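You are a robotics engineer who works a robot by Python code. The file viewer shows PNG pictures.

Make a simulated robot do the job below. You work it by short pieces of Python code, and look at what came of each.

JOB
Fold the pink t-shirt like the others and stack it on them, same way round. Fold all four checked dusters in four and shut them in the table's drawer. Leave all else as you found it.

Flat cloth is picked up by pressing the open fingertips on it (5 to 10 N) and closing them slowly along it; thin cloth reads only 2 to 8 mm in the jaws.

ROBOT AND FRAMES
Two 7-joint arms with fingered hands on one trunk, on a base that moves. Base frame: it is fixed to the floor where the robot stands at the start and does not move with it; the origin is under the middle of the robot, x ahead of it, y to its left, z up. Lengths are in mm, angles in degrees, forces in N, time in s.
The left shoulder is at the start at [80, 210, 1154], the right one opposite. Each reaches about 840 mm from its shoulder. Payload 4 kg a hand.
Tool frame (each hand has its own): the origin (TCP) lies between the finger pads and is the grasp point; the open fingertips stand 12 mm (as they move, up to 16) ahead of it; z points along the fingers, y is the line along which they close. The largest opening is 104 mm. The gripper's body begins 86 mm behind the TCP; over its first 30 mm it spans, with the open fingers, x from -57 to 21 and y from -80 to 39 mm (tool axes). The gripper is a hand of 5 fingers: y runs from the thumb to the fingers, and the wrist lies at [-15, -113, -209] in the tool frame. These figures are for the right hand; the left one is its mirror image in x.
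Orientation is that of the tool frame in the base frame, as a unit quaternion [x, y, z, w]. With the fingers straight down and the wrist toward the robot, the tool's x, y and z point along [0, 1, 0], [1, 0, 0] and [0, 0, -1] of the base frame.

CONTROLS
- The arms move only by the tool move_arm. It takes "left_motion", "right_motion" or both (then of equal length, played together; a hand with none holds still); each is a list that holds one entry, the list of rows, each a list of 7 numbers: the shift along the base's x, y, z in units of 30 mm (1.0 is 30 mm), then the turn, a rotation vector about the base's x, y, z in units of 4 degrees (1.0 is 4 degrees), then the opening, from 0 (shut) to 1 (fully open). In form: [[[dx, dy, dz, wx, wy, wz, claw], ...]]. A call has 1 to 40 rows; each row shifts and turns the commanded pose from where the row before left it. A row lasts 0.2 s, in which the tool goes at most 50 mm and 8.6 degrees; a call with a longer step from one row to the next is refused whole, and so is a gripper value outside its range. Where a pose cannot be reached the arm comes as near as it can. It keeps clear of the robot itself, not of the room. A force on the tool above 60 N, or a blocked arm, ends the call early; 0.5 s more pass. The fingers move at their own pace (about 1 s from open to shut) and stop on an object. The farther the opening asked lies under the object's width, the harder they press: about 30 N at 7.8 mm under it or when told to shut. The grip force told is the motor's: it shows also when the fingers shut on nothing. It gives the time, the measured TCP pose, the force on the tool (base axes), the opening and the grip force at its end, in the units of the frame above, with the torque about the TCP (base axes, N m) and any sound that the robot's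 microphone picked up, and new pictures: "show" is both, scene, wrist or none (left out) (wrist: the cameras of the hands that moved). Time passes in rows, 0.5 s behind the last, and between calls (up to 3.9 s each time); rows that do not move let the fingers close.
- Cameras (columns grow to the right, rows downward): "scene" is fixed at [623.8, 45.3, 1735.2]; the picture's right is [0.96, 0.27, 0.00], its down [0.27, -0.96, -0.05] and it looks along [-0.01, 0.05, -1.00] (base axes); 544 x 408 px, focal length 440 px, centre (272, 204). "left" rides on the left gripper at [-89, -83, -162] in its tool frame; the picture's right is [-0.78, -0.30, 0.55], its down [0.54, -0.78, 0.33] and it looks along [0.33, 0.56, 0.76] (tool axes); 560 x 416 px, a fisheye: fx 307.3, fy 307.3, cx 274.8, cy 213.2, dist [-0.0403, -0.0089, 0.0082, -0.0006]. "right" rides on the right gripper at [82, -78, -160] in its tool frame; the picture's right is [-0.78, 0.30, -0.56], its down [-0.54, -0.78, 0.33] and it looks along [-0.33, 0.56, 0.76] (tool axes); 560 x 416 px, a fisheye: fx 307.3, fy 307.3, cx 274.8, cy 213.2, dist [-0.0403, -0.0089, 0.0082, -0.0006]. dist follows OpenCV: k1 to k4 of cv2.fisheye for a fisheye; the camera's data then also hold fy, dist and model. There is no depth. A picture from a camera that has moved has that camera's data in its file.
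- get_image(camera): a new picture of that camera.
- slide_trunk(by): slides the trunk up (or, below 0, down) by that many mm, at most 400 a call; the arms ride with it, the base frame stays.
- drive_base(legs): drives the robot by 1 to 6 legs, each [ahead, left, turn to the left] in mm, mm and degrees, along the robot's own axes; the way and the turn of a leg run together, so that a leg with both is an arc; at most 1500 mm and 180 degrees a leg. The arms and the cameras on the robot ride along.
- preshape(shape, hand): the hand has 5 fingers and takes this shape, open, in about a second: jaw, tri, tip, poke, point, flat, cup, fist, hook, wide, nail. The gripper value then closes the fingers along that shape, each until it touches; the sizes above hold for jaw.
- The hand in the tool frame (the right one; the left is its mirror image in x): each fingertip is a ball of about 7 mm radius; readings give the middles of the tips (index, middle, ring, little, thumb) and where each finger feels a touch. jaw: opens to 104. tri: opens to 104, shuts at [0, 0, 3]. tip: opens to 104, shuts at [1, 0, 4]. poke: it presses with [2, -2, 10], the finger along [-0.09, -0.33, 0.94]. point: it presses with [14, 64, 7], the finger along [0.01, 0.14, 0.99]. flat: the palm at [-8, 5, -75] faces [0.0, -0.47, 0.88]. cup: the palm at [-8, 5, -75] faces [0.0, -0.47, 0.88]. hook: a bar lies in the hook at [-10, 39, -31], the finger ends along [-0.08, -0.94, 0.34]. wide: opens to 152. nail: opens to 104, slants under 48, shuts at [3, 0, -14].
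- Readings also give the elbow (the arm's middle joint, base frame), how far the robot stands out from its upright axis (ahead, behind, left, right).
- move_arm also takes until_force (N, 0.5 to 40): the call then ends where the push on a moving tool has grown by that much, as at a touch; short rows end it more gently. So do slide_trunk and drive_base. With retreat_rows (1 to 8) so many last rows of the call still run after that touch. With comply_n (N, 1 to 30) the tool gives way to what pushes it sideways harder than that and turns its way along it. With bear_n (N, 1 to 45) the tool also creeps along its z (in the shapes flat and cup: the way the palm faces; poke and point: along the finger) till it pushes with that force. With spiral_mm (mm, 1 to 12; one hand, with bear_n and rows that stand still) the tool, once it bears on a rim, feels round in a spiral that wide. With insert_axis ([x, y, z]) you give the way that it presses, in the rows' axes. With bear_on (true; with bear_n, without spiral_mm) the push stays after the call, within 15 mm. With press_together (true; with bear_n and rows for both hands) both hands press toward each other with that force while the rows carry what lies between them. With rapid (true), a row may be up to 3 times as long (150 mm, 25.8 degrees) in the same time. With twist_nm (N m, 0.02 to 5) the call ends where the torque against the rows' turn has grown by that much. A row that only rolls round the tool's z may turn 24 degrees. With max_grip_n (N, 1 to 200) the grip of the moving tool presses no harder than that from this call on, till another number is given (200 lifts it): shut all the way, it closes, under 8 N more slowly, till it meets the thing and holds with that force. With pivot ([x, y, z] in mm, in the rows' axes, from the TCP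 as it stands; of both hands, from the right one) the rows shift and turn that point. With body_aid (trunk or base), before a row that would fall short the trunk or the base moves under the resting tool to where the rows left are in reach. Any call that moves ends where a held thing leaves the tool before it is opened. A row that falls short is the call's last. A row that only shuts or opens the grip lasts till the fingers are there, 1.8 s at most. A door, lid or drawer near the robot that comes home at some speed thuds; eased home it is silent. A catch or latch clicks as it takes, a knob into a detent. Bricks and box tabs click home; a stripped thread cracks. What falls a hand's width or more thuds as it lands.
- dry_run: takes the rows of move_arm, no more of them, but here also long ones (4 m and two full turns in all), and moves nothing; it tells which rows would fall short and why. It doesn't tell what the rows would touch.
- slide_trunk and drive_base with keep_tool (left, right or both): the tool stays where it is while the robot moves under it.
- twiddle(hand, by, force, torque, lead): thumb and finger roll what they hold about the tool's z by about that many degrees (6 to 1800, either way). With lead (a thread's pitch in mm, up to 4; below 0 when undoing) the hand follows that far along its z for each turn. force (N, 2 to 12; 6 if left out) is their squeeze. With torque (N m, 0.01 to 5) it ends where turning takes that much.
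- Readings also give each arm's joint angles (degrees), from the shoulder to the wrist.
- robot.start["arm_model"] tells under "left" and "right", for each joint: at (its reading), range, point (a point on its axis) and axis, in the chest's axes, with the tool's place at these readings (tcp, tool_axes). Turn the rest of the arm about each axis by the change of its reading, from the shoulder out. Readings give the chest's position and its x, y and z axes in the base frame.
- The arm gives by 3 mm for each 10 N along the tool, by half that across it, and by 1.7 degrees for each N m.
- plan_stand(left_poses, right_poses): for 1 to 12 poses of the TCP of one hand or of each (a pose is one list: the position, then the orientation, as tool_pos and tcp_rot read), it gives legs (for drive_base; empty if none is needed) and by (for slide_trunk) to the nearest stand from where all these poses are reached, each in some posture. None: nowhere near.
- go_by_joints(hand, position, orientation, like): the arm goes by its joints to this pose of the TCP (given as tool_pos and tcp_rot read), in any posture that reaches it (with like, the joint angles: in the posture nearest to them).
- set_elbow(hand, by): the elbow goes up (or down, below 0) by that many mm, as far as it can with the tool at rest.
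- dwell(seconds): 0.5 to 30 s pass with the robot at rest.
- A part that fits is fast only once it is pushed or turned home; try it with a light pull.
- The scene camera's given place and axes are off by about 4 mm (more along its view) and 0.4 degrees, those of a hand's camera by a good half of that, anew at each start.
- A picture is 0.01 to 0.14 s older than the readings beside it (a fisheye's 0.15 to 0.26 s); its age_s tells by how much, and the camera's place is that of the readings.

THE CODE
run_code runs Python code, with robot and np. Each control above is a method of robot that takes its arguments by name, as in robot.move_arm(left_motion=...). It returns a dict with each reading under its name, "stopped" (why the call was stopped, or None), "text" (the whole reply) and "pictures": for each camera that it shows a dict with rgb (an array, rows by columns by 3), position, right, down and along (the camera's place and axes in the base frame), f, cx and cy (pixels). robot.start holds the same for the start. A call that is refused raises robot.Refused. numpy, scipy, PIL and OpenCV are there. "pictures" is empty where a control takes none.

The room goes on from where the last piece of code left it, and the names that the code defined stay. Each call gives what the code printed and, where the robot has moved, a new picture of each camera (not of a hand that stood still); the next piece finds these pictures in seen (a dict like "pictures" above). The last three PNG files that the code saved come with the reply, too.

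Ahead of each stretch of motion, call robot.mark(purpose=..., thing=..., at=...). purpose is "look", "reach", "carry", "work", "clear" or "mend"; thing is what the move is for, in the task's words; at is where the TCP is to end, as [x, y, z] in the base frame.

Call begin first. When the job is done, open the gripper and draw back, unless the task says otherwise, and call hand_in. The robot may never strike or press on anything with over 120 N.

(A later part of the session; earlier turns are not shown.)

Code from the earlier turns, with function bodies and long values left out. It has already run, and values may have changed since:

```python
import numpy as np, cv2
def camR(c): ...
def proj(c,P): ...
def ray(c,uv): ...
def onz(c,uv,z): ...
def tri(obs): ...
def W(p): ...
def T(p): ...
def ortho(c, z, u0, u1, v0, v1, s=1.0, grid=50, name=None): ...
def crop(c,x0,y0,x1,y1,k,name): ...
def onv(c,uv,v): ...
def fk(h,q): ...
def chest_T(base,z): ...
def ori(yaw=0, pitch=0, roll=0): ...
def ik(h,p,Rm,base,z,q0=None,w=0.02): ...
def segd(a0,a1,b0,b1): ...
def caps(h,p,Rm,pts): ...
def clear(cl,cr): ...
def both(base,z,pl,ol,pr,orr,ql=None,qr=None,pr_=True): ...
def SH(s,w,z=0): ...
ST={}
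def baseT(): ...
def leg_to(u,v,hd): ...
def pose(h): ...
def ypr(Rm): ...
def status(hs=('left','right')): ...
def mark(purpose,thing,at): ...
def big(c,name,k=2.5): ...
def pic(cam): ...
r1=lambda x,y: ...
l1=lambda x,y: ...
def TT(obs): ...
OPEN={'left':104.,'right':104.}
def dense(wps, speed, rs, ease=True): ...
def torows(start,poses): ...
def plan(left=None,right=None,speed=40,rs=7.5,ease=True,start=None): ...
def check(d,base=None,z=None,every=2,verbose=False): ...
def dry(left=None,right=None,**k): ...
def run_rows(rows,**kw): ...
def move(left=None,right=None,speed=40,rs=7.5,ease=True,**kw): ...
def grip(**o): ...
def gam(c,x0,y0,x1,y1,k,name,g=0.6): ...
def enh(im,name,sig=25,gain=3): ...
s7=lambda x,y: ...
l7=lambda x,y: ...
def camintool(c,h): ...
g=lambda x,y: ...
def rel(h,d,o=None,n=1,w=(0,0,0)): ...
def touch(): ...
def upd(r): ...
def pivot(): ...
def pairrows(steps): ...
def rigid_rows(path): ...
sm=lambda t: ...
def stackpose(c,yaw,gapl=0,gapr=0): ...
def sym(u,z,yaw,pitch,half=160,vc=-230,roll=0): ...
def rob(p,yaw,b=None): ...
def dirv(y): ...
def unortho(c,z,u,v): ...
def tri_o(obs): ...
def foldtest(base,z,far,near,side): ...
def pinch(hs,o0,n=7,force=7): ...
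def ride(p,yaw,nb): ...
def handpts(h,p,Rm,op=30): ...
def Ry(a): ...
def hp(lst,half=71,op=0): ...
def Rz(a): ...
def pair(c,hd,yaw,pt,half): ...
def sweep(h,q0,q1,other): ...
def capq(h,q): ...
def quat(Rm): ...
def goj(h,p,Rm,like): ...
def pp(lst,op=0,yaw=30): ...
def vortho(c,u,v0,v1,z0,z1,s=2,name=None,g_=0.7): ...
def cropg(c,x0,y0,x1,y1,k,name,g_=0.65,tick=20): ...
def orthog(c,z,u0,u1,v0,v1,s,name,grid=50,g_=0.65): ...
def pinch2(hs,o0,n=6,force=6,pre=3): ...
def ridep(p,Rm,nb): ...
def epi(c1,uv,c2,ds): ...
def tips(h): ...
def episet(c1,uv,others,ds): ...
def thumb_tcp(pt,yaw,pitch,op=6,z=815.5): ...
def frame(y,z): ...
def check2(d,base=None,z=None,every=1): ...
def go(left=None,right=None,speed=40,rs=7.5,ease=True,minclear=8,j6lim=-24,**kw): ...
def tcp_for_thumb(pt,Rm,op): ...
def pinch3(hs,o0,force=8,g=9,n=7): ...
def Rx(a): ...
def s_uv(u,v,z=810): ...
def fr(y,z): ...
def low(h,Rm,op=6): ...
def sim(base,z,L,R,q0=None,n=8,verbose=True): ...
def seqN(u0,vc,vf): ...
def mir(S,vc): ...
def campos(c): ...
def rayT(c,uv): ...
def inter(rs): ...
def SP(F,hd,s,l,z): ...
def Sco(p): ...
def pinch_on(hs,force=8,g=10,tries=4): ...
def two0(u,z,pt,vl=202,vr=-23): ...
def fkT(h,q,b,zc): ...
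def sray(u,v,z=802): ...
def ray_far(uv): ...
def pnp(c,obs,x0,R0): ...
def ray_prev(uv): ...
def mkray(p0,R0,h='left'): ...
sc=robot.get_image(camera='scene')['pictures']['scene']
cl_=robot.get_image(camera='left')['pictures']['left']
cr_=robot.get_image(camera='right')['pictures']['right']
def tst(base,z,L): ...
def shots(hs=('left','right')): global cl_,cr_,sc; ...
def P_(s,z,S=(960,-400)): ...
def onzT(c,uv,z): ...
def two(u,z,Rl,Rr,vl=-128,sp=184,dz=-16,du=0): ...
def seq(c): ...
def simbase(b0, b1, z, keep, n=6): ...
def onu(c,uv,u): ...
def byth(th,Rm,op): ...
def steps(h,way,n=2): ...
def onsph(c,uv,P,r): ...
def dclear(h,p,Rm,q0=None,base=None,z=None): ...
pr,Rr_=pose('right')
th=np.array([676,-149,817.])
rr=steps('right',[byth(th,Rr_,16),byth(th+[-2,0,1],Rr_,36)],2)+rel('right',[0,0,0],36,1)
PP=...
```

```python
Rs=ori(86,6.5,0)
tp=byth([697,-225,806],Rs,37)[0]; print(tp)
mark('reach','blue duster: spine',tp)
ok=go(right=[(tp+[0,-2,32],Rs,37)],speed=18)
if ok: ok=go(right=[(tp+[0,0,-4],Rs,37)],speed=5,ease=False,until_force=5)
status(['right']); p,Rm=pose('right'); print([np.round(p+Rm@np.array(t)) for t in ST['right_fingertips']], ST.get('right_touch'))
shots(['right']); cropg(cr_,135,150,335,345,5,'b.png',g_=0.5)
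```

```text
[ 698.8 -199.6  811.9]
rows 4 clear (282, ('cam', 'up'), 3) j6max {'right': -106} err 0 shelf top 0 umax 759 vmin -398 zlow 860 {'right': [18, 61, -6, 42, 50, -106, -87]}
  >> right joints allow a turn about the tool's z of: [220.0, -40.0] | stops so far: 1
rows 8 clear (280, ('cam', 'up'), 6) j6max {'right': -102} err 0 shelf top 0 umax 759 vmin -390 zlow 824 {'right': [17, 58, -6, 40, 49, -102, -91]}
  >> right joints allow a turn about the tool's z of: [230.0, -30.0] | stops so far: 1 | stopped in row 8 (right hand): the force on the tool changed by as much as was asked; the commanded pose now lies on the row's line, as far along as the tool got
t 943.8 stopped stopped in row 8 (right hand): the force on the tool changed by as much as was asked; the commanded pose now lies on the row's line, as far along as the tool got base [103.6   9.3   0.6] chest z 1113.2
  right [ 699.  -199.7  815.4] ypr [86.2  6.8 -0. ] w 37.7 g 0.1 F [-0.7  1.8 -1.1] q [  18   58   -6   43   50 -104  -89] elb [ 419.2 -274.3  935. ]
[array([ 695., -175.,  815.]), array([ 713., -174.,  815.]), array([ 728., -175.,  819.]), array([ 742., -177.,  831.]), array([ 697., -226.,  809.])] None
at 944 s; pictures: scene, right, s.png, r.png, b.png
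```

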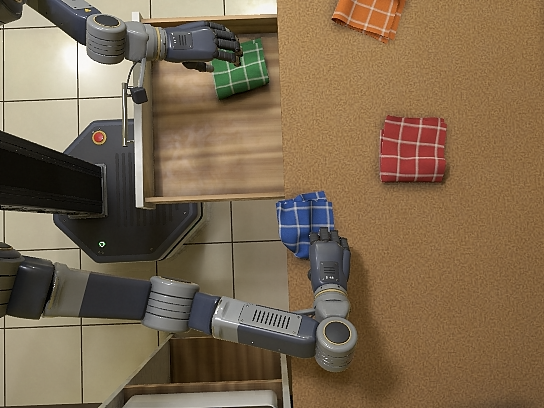

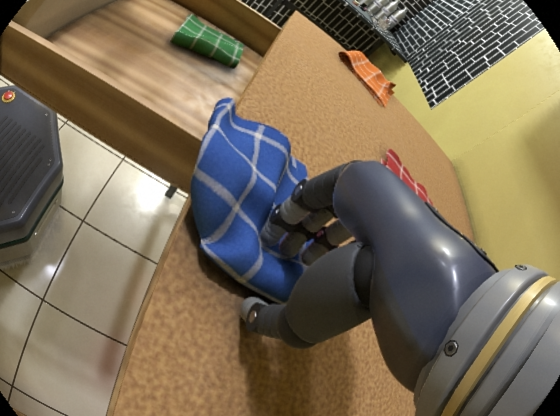

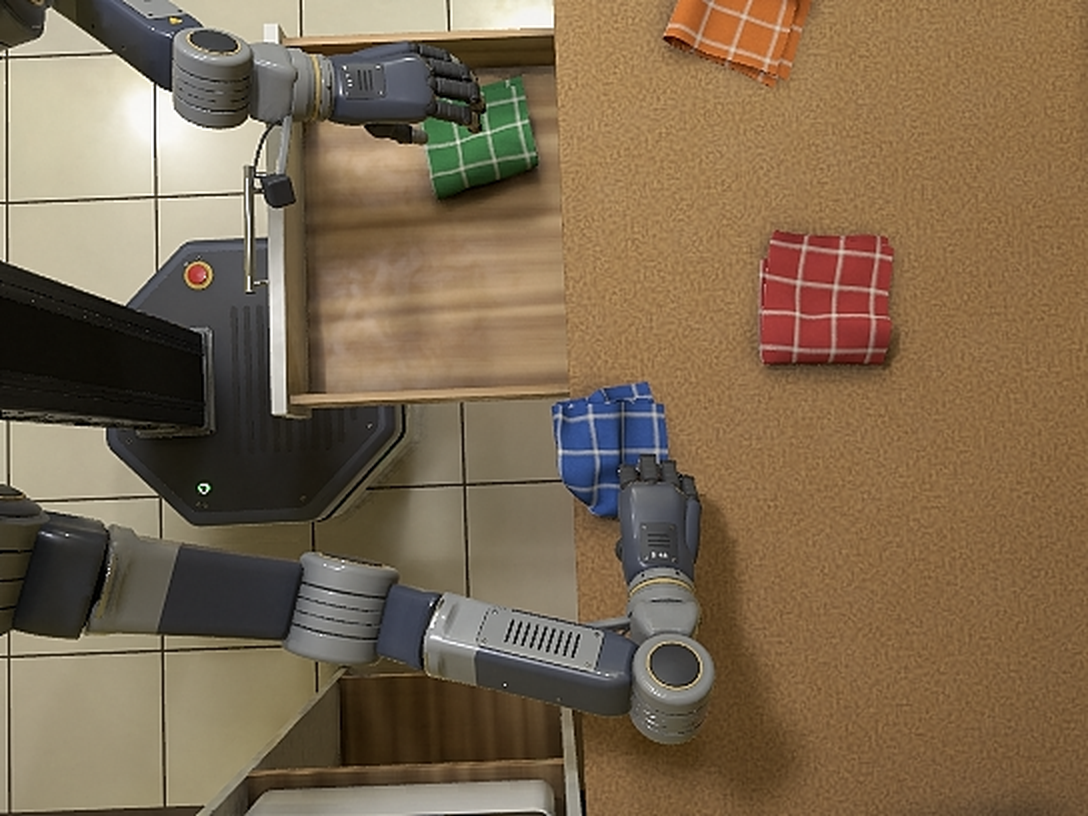

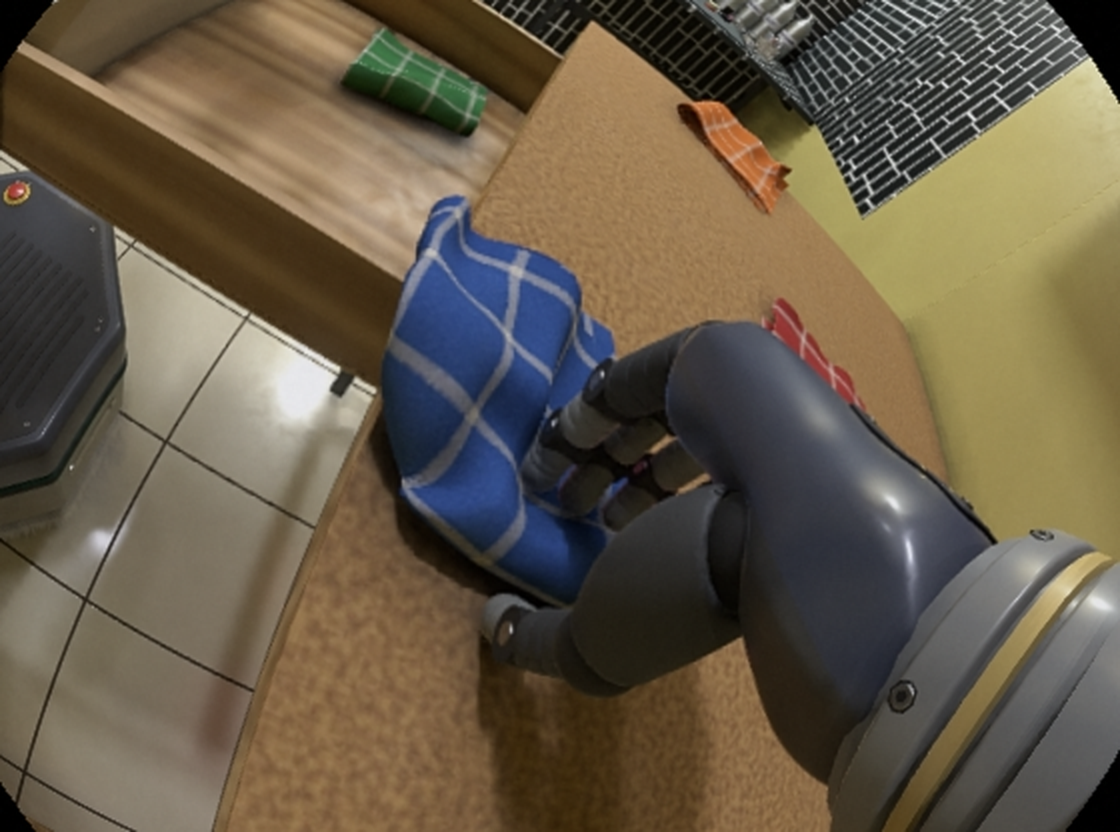

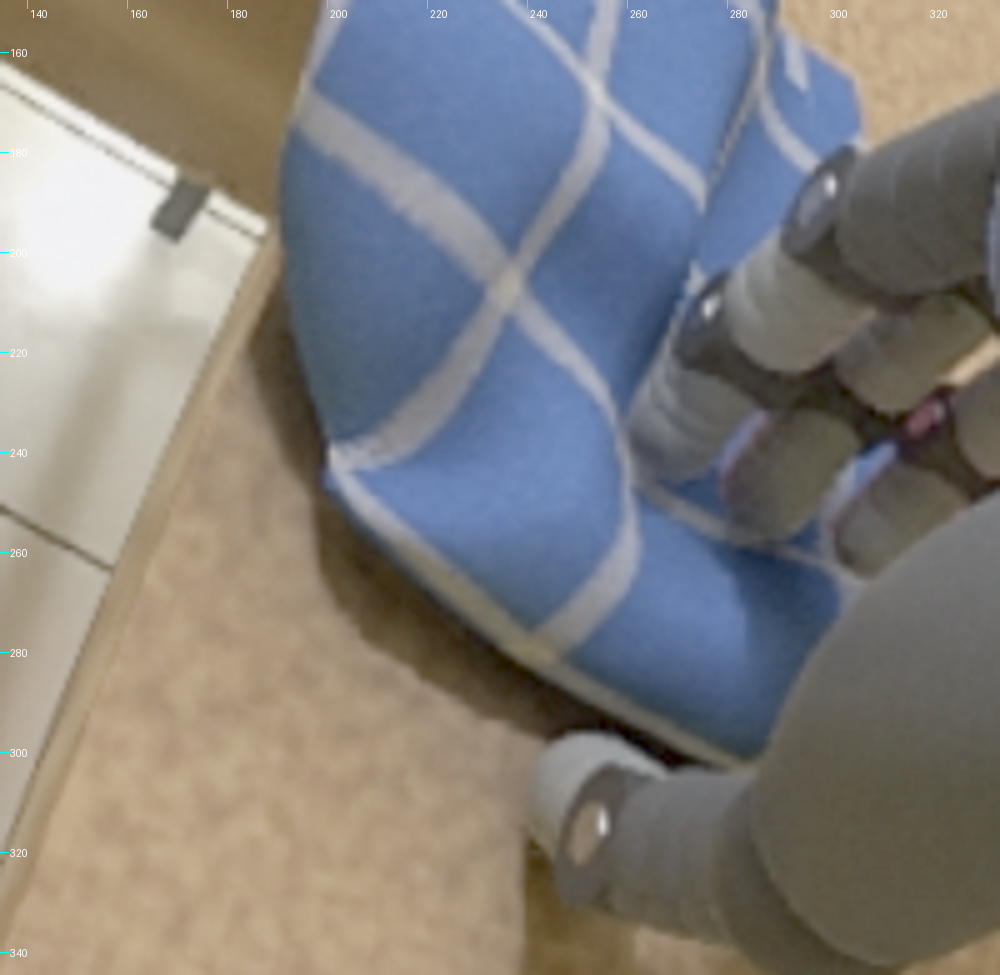

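```python
def spinepinch(h,op0,travel,force=5,g=15,n=8):
    Rm=pose(h)[1]; y=Rm[:,1].copy(); y[2]=0; y/=np.linalg.norm(y)
    rows=rel(h,[0,0,0],op0,3)
    for i in range(n): rows+=rel(h,y*travel/n,op0*(1-(i+1)/n))
    rows+=rel(h,[0,0,0],0,4)
    r=upd(robot.move_arm(**{h+'_motion':[rows]},bear_n=force,max_grip_n=g)); OPEN[h]=0
    status([h]); print(ST[h+'_fingertips'])
spinepinch('right',37,14)
shots(['right']); cropg(cr_,135,150,335,345,5,'b.png',g_=0.5)
```

```text
t 947.1 stopped None base [103.5   9.3   0.6] chest z 1113.4
  right [ 699.3 -185.6  813.5] ypr [86.4  7.1 -0.2] w 12.2 g 14.7 F [-0.5  2.1  5.9] q [  16   57   -6   44   50 -103  -88] elb [ 417.9 -268.6  932. ]
[[5.8, 9.8, 3.1], [-11.1, 13.2, 4.0], [-27.8, 8.7, 0.2], [-42.8, 9.8, -11.4], [2.7, -4.3, 0.7]]
at 947 s; pictures: scene, right, s.png, r.png, b.png
```

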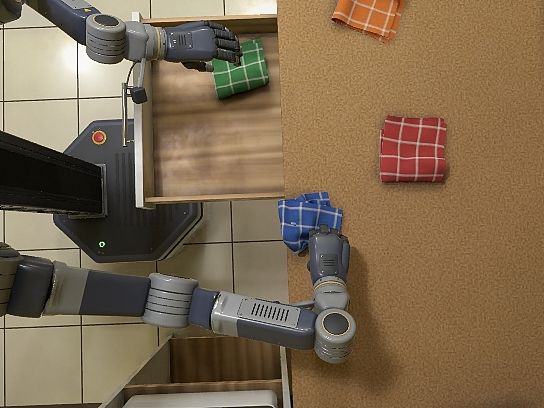

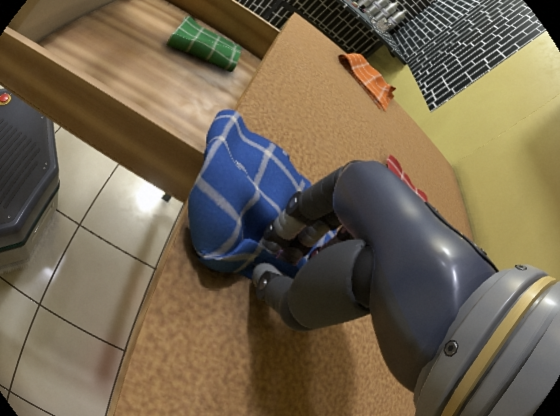

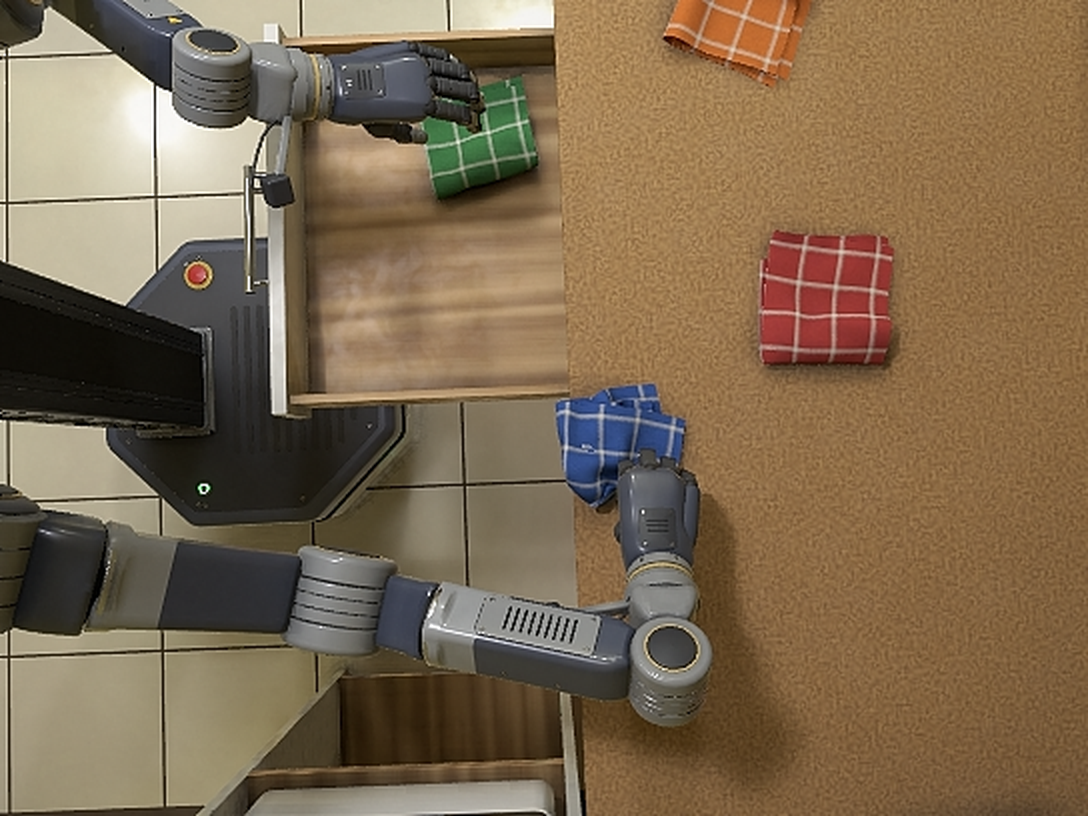

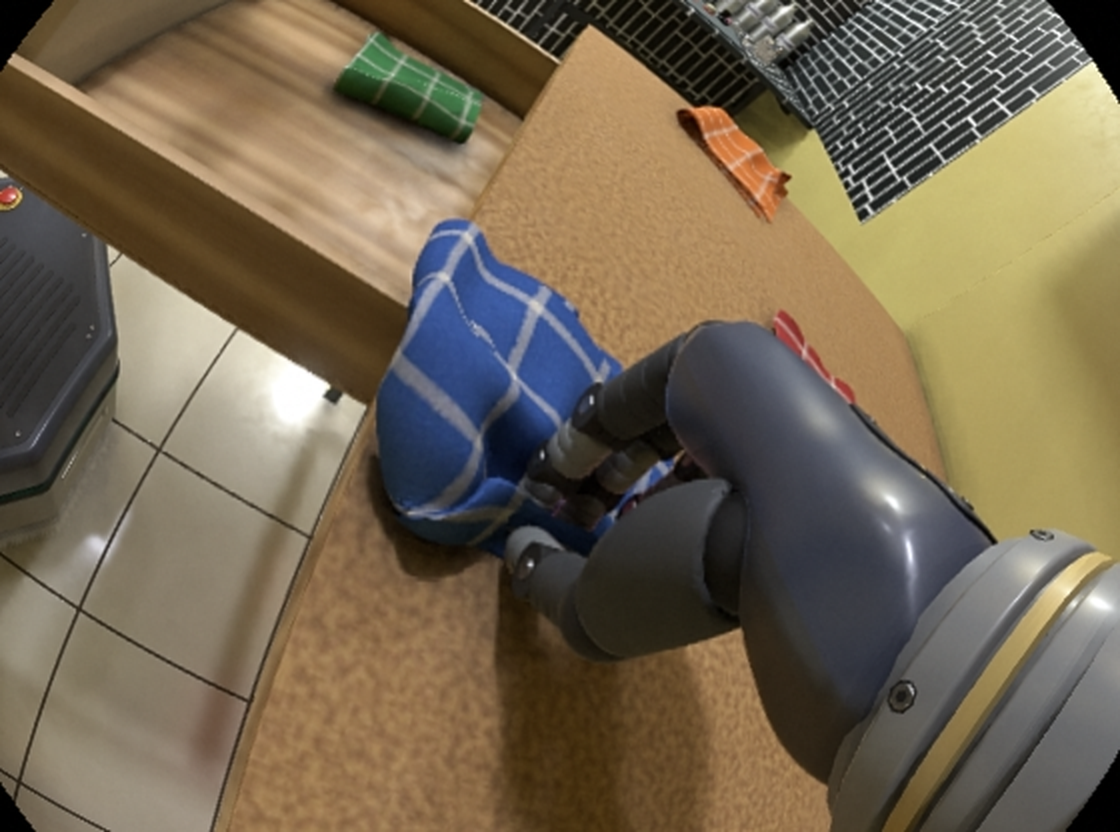

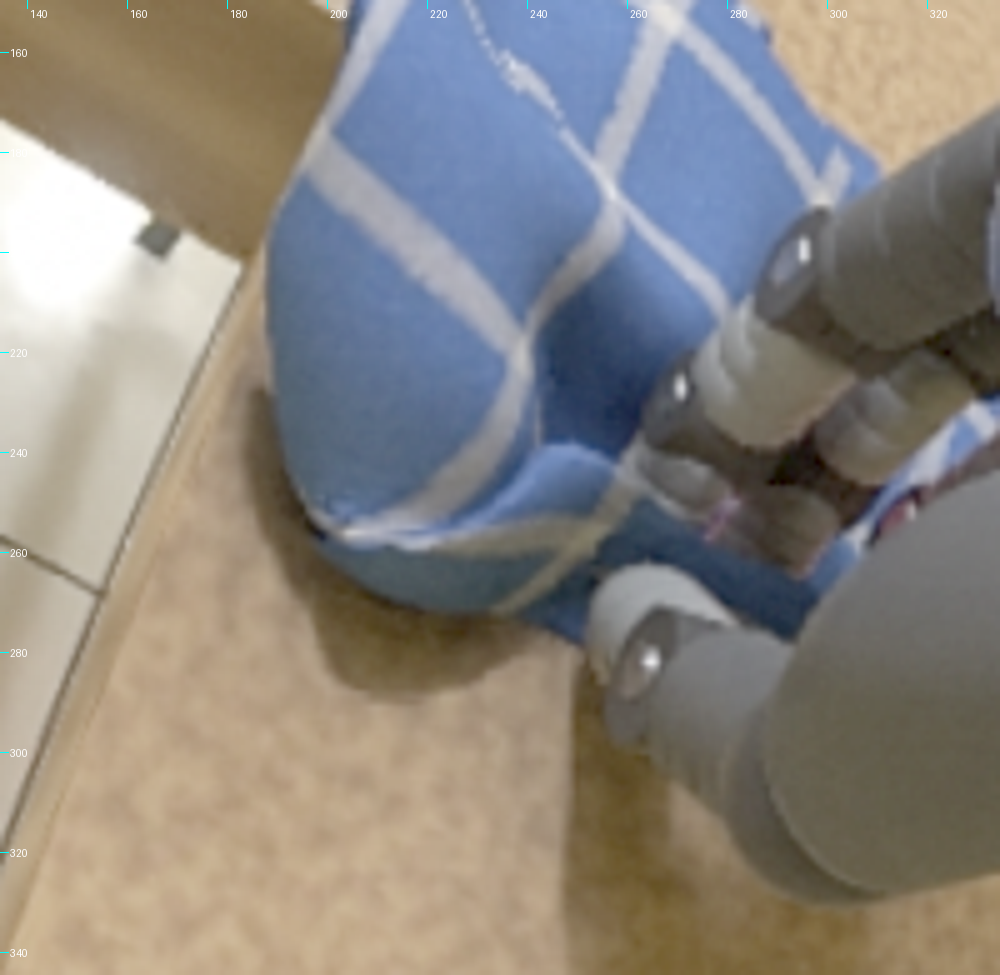

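```python
mark('carry','blue duster',[640,-130,945])
ok=go(right=[([699,-183,840],ori(86,12,0),0),([690,-160,900],ori(80,28,0),0),([660,-140,945],ori(62,38,0),0)],speed=16,rs=5)
status(['right']); shots(['right','left'])
```

```text
rows 11 clear (254, ('cam', 'up'), 10) j6max {'right': -97} err 0 shelf top 0 umax 759 vmin -409 zlow 838 {'right': [11, 38, 14, 84, 66, -97, -59]}
  >> right joints allow a turn about the tool's z of: [130.0, -130.0] | stops so far: 1
t 950.0 stopped None base [103.5   9.3   0.6] chest z 1113.3
  right [ 660.1 -139.8  942.4] ypr [61.5 37.5  0.5] w 8.5 g 15.4 F [-0.4  2.7  0.2] q [ 11  38  14  86  66 -97 -58] elb [ 353.5 -226.9  864. ]
at 950 s; pictures: scene, right, s.png, l.png, r.png
```

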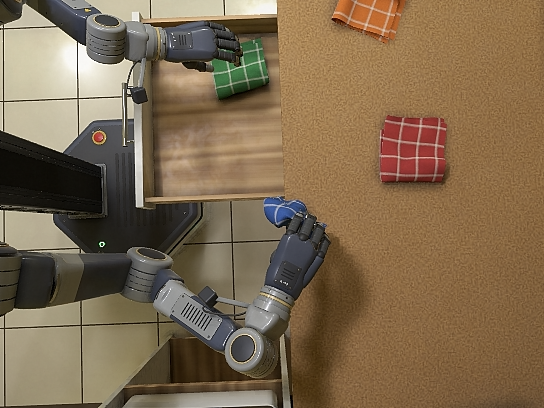

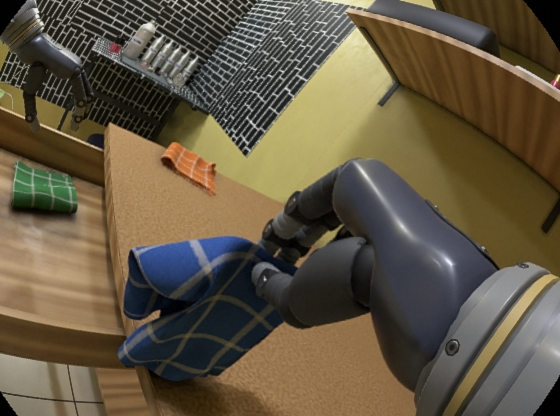

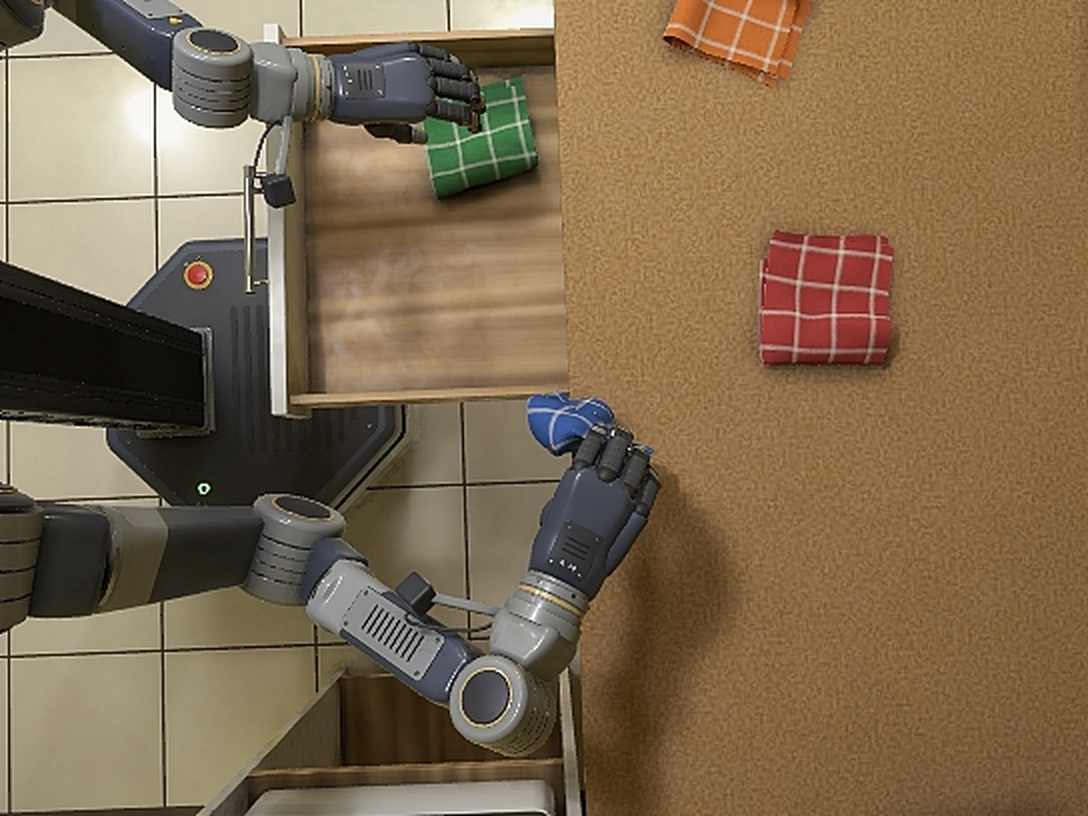

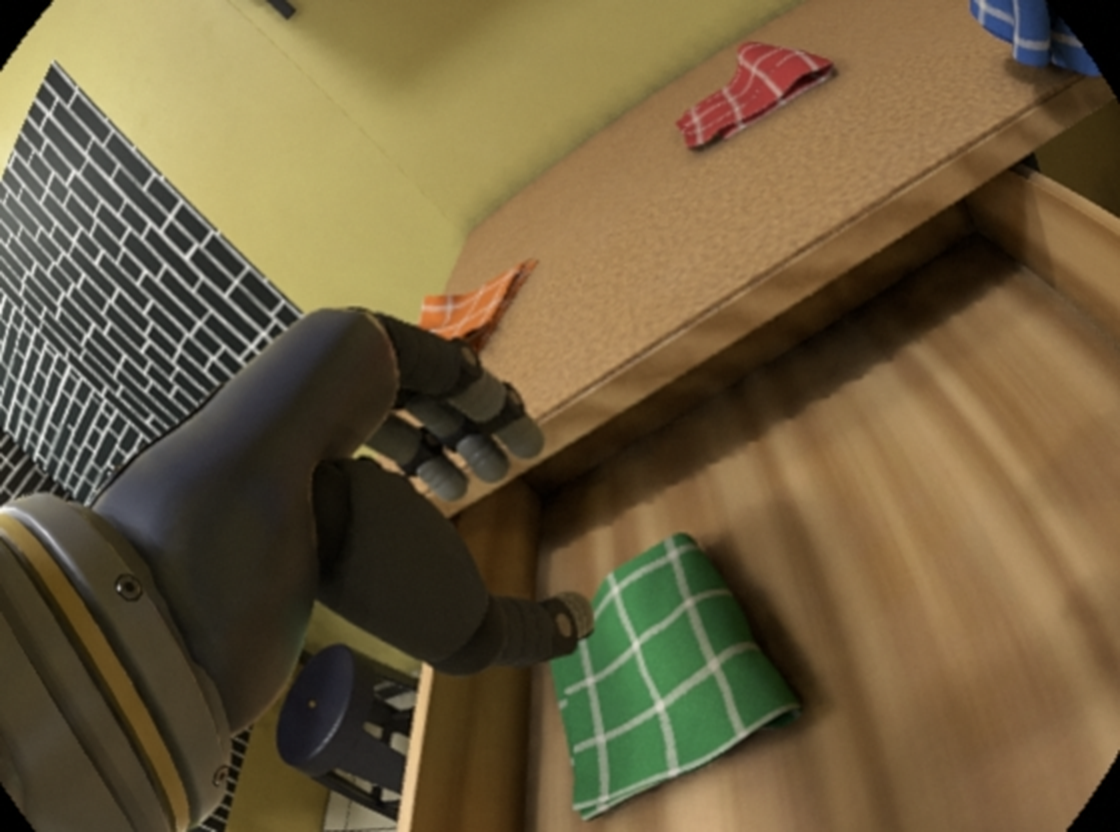

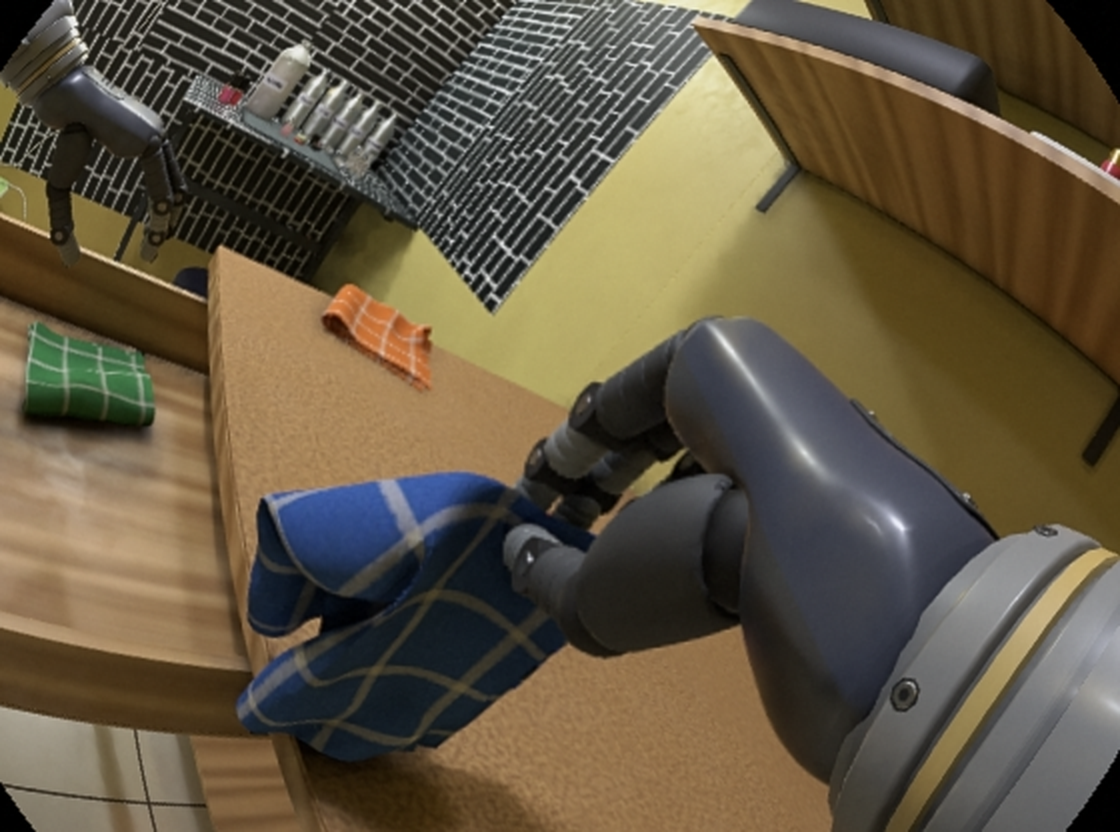

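```python
mark('carry','blue duster',[575,65,845])
ok=go(left=[([540,270,880],ori(-15,28,0),50),([560,330,900],ori(-40,30,0),50),([565,340,900],ori(-48,30,0),50)],
      right=[([600,-60,950],ori(35,40,0),0),([555,40,915],ori(8,40,0),0),([572,66,845],ori(0,38,0),0)],speed=20,rs=5)
status(); shots(['right','left'])
```

```text
rows 16 clear (174, ('up', 'fore'), 12) j6max {'left': -27, 'right': -55} err 0 shelf top 0 umax 696 vmin -379 zlow 953 {'left': [-88, -62, 100, 90, 120, -63, -66], 'right': [-42, 10, -15, 101, -60, -68, 59]}
  >> left joints allow a turn about the tool's z of: [50.0, -120.0] | right joints allow a turn about the tool's z of: [150.0, -290.0] | stops so far: 1
t 955.1 stopped None base [103.5   9.3   0.6] chest z 1114.1
  left [564.9 340.  899.8] ypr [-47.4  30.   -0.4] w 49.1 g 0.2 F [ 2.5 -1.1  0.3] q [-88 -55 107  92 112 -69 -62] elb [153.  460.3 938. ]
  right [572.2  66.1 845.1] ypr [ 0.3 38.  -0.4] w 8.4 g 15.6 F [ 0.   1.7 -0.8] q [-42   9 -15 102 -61 -68  60] elb [ 213.6 -185.2  815. ]
at 955 s; pictures: scene, right, left, s.png, l.png, r.png
```

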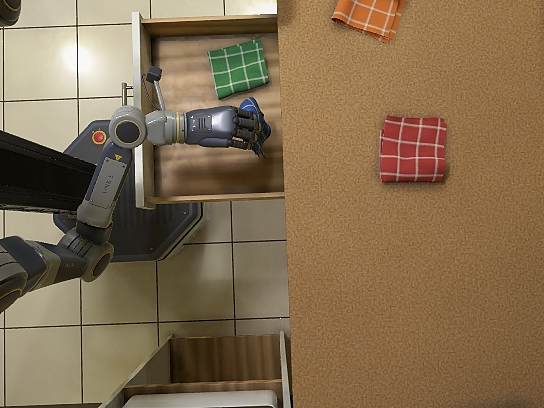

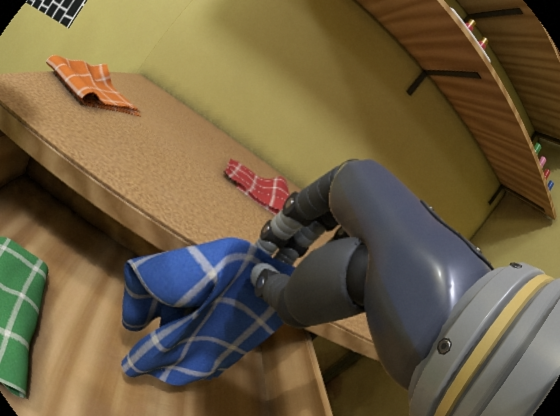

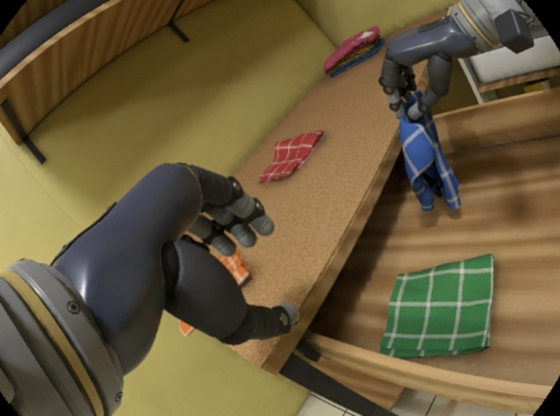

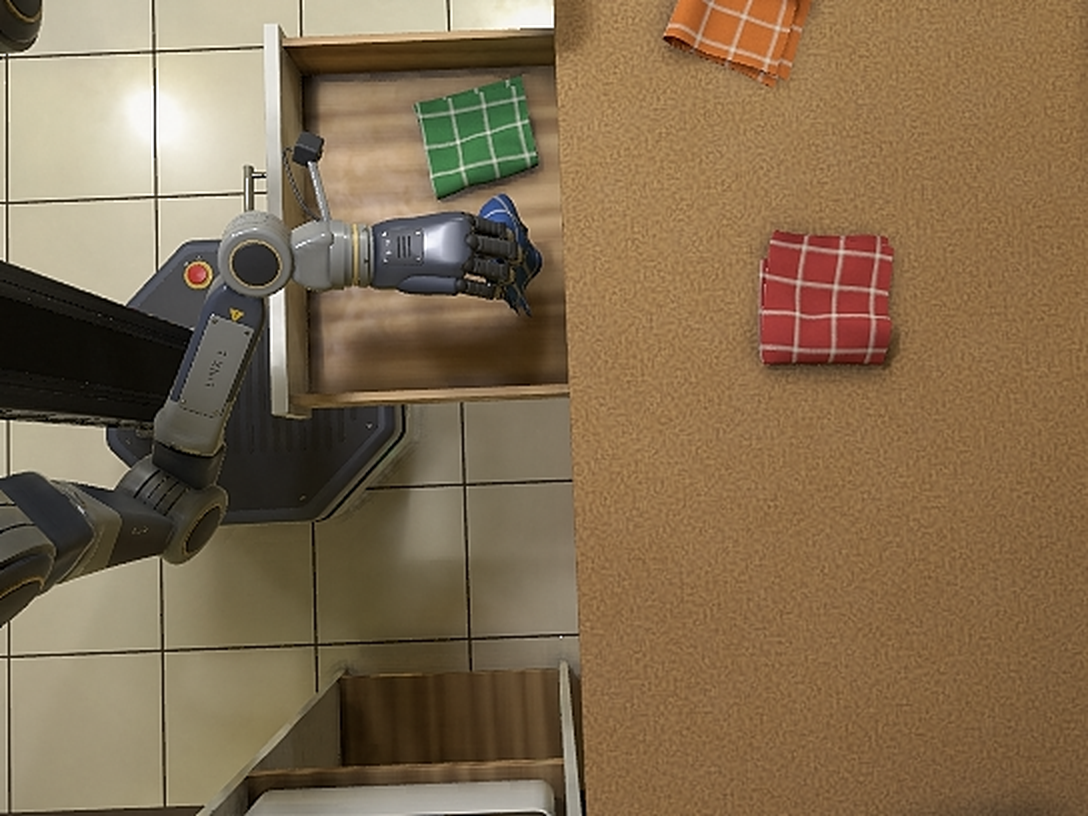

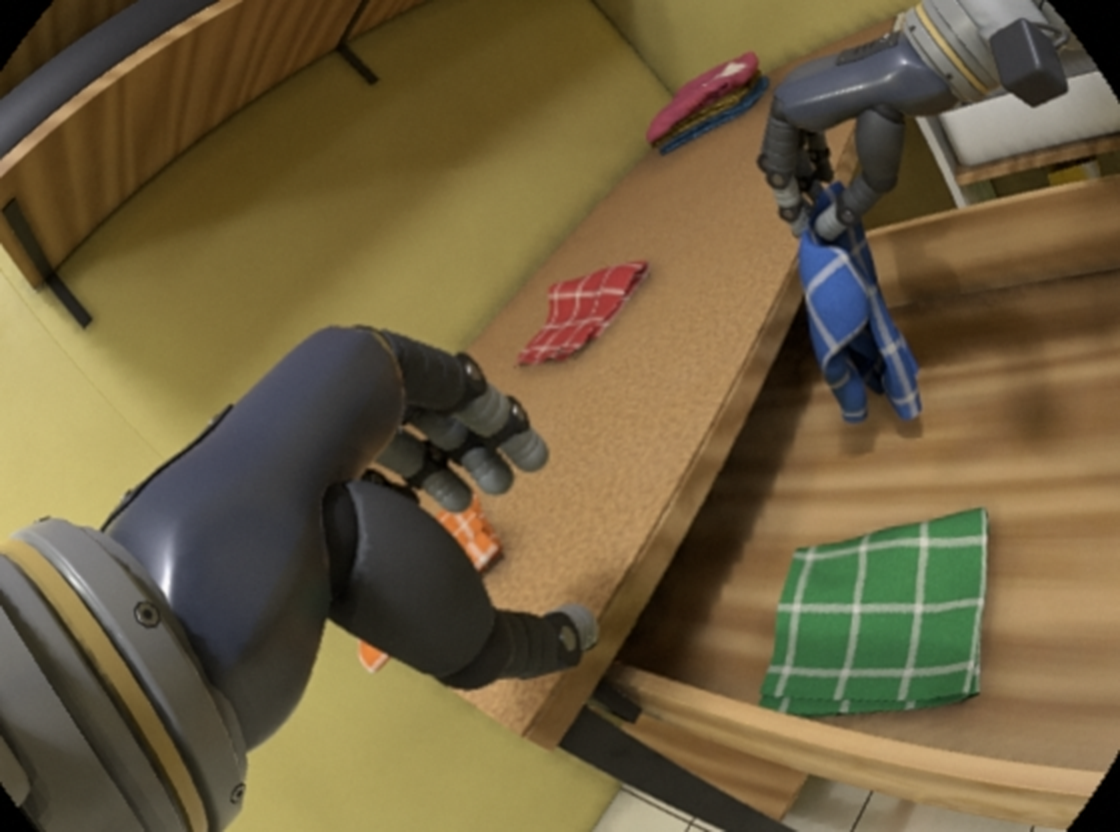

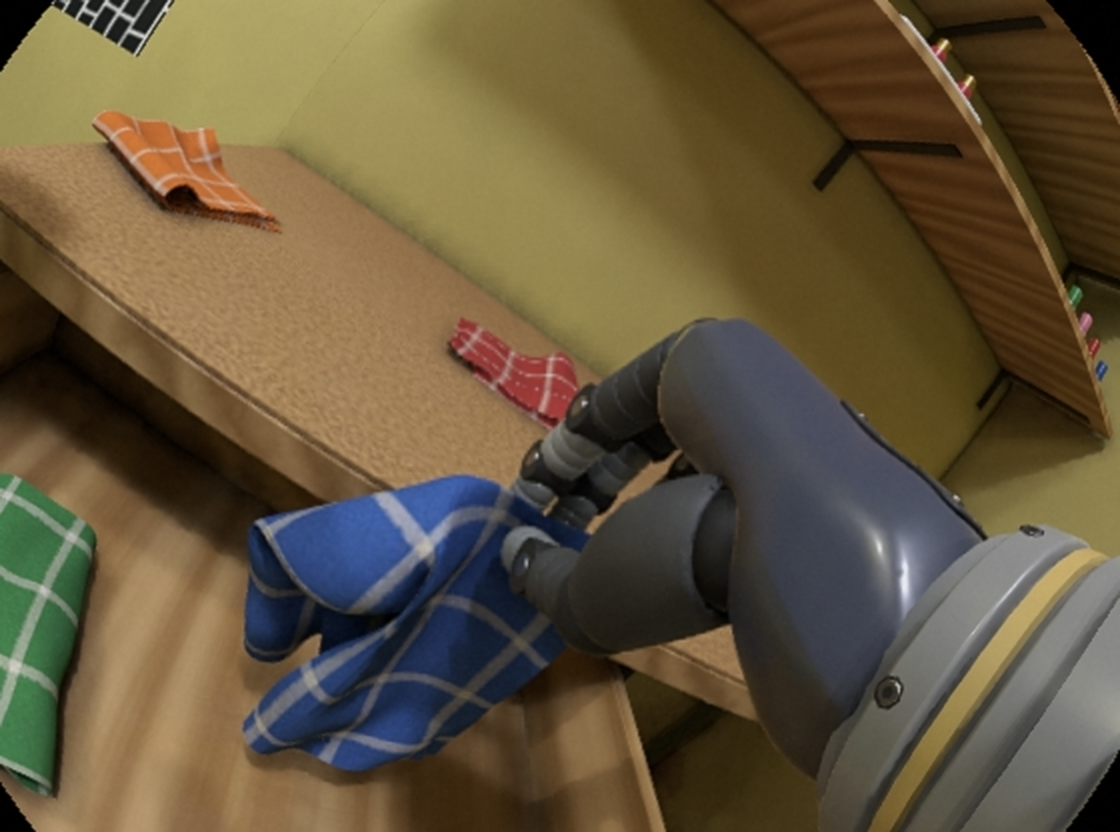

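```python
print(inter([rayT(cr_,(126,372)),rayT(cl_,(454,208))]),inter([rayT(cr_,(130,327)),rayT(cl_,(427,210))]))
way=[([598,66,832],ori(0,38,0),0),([580,60,814],ori(0,37,0),0),([545,48,788],ori(0,34,0),0),([516,38,755],ori(0,30,0),0),([502,32,732],ori(0,25,0),0)]
for w in way[-3:]: print(dclear('right',*w[:2]))
print(dclear('right',[492,26,710],ori(0,20,0)),dclear('right',[478,26,725],ori(0,19,0)))
```

```text
(array([553.4, 106.2, 708.1]), [2.9, 2.9]) (array([592.3, 116. , 718.1]), [2.0, 2.0])
({'front': (52, 'fore'), 'Lwall': (213, 'cam'), 'Rwall': (62, 'fore'), 'table': (63, 'fing')}, [-42, 2, -15, 101, -61, -65, 66], 0)
({'front': (46, 'wrist'), 'Lwall': (211, 'cam'), 'Rwall': (56, 'hand'), 'table': (93, 'fing')}, [-43, -3, -16, 101, -61, -66, 68], 0)
({'front': (34, 'wrist'), 'Lwall': (213, 'cam'), 'Rwall': (41, 'hand'), 'table': (105, 'hand')}, [-42, -5, -15, 101, -56, -66, 67], 0)
({'front': (24, 'wrist'), 'Lwall': (215, 'cam'), 'Rwall': (29, 'hand'), 'table': (110, 'hand')}, [-42, -6, -15, 101, -51, -66, 65], 0) ({'front': (31, 'wrist'), 'Lwall': (221, 'cam'), 'Rwall': (33, 'hand'), 'table': (123, 'hand')}, [-42, -6, -16, 105, -50, -70, 64], 0)
at 955 s; pictures: none, as the robot has not moved
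```

```python
way=[([600,66,830],ori(0,38,0),0),([590,63,814],ori(0,38,0),0),([556,52,798],ori(0,36,0),0),([528,43,772],ori(0,32,0),0),([508,35,742],ori(0,27,0),0)]
mark('carry','blue duster',[492,28,712])
ok=go(right=way,speed=12)
status(['right']); shots(['right','left'])
```

```text
rows 15 clear (184, ('fing', 'cam'), 2) j6max {'right': -62} err 0 shelf top 0 umax 628 vmin -293 zlow 1000000000 {'right': [-42, -4, -16, 101, -58, -66, 68]}
  >> right joints allow a turn about the tool's z of: [170.0, -160.0] | stops so far: 1
t 958.6 stopped None base [103.5   9.3   0.6] chest z 1114.1
  right [507.5  35.9 742.1] ypr [ 0.2 26.9 -0. ] w 7.7 g 15.1 F [-1.1  3.9 -0.1] q [-42  -4 -17 102 -58 -67  68] elb [ 161.  -234.5  817. ]
at 959 s; pictures: scene, right, s.png, l.png, r.png
```

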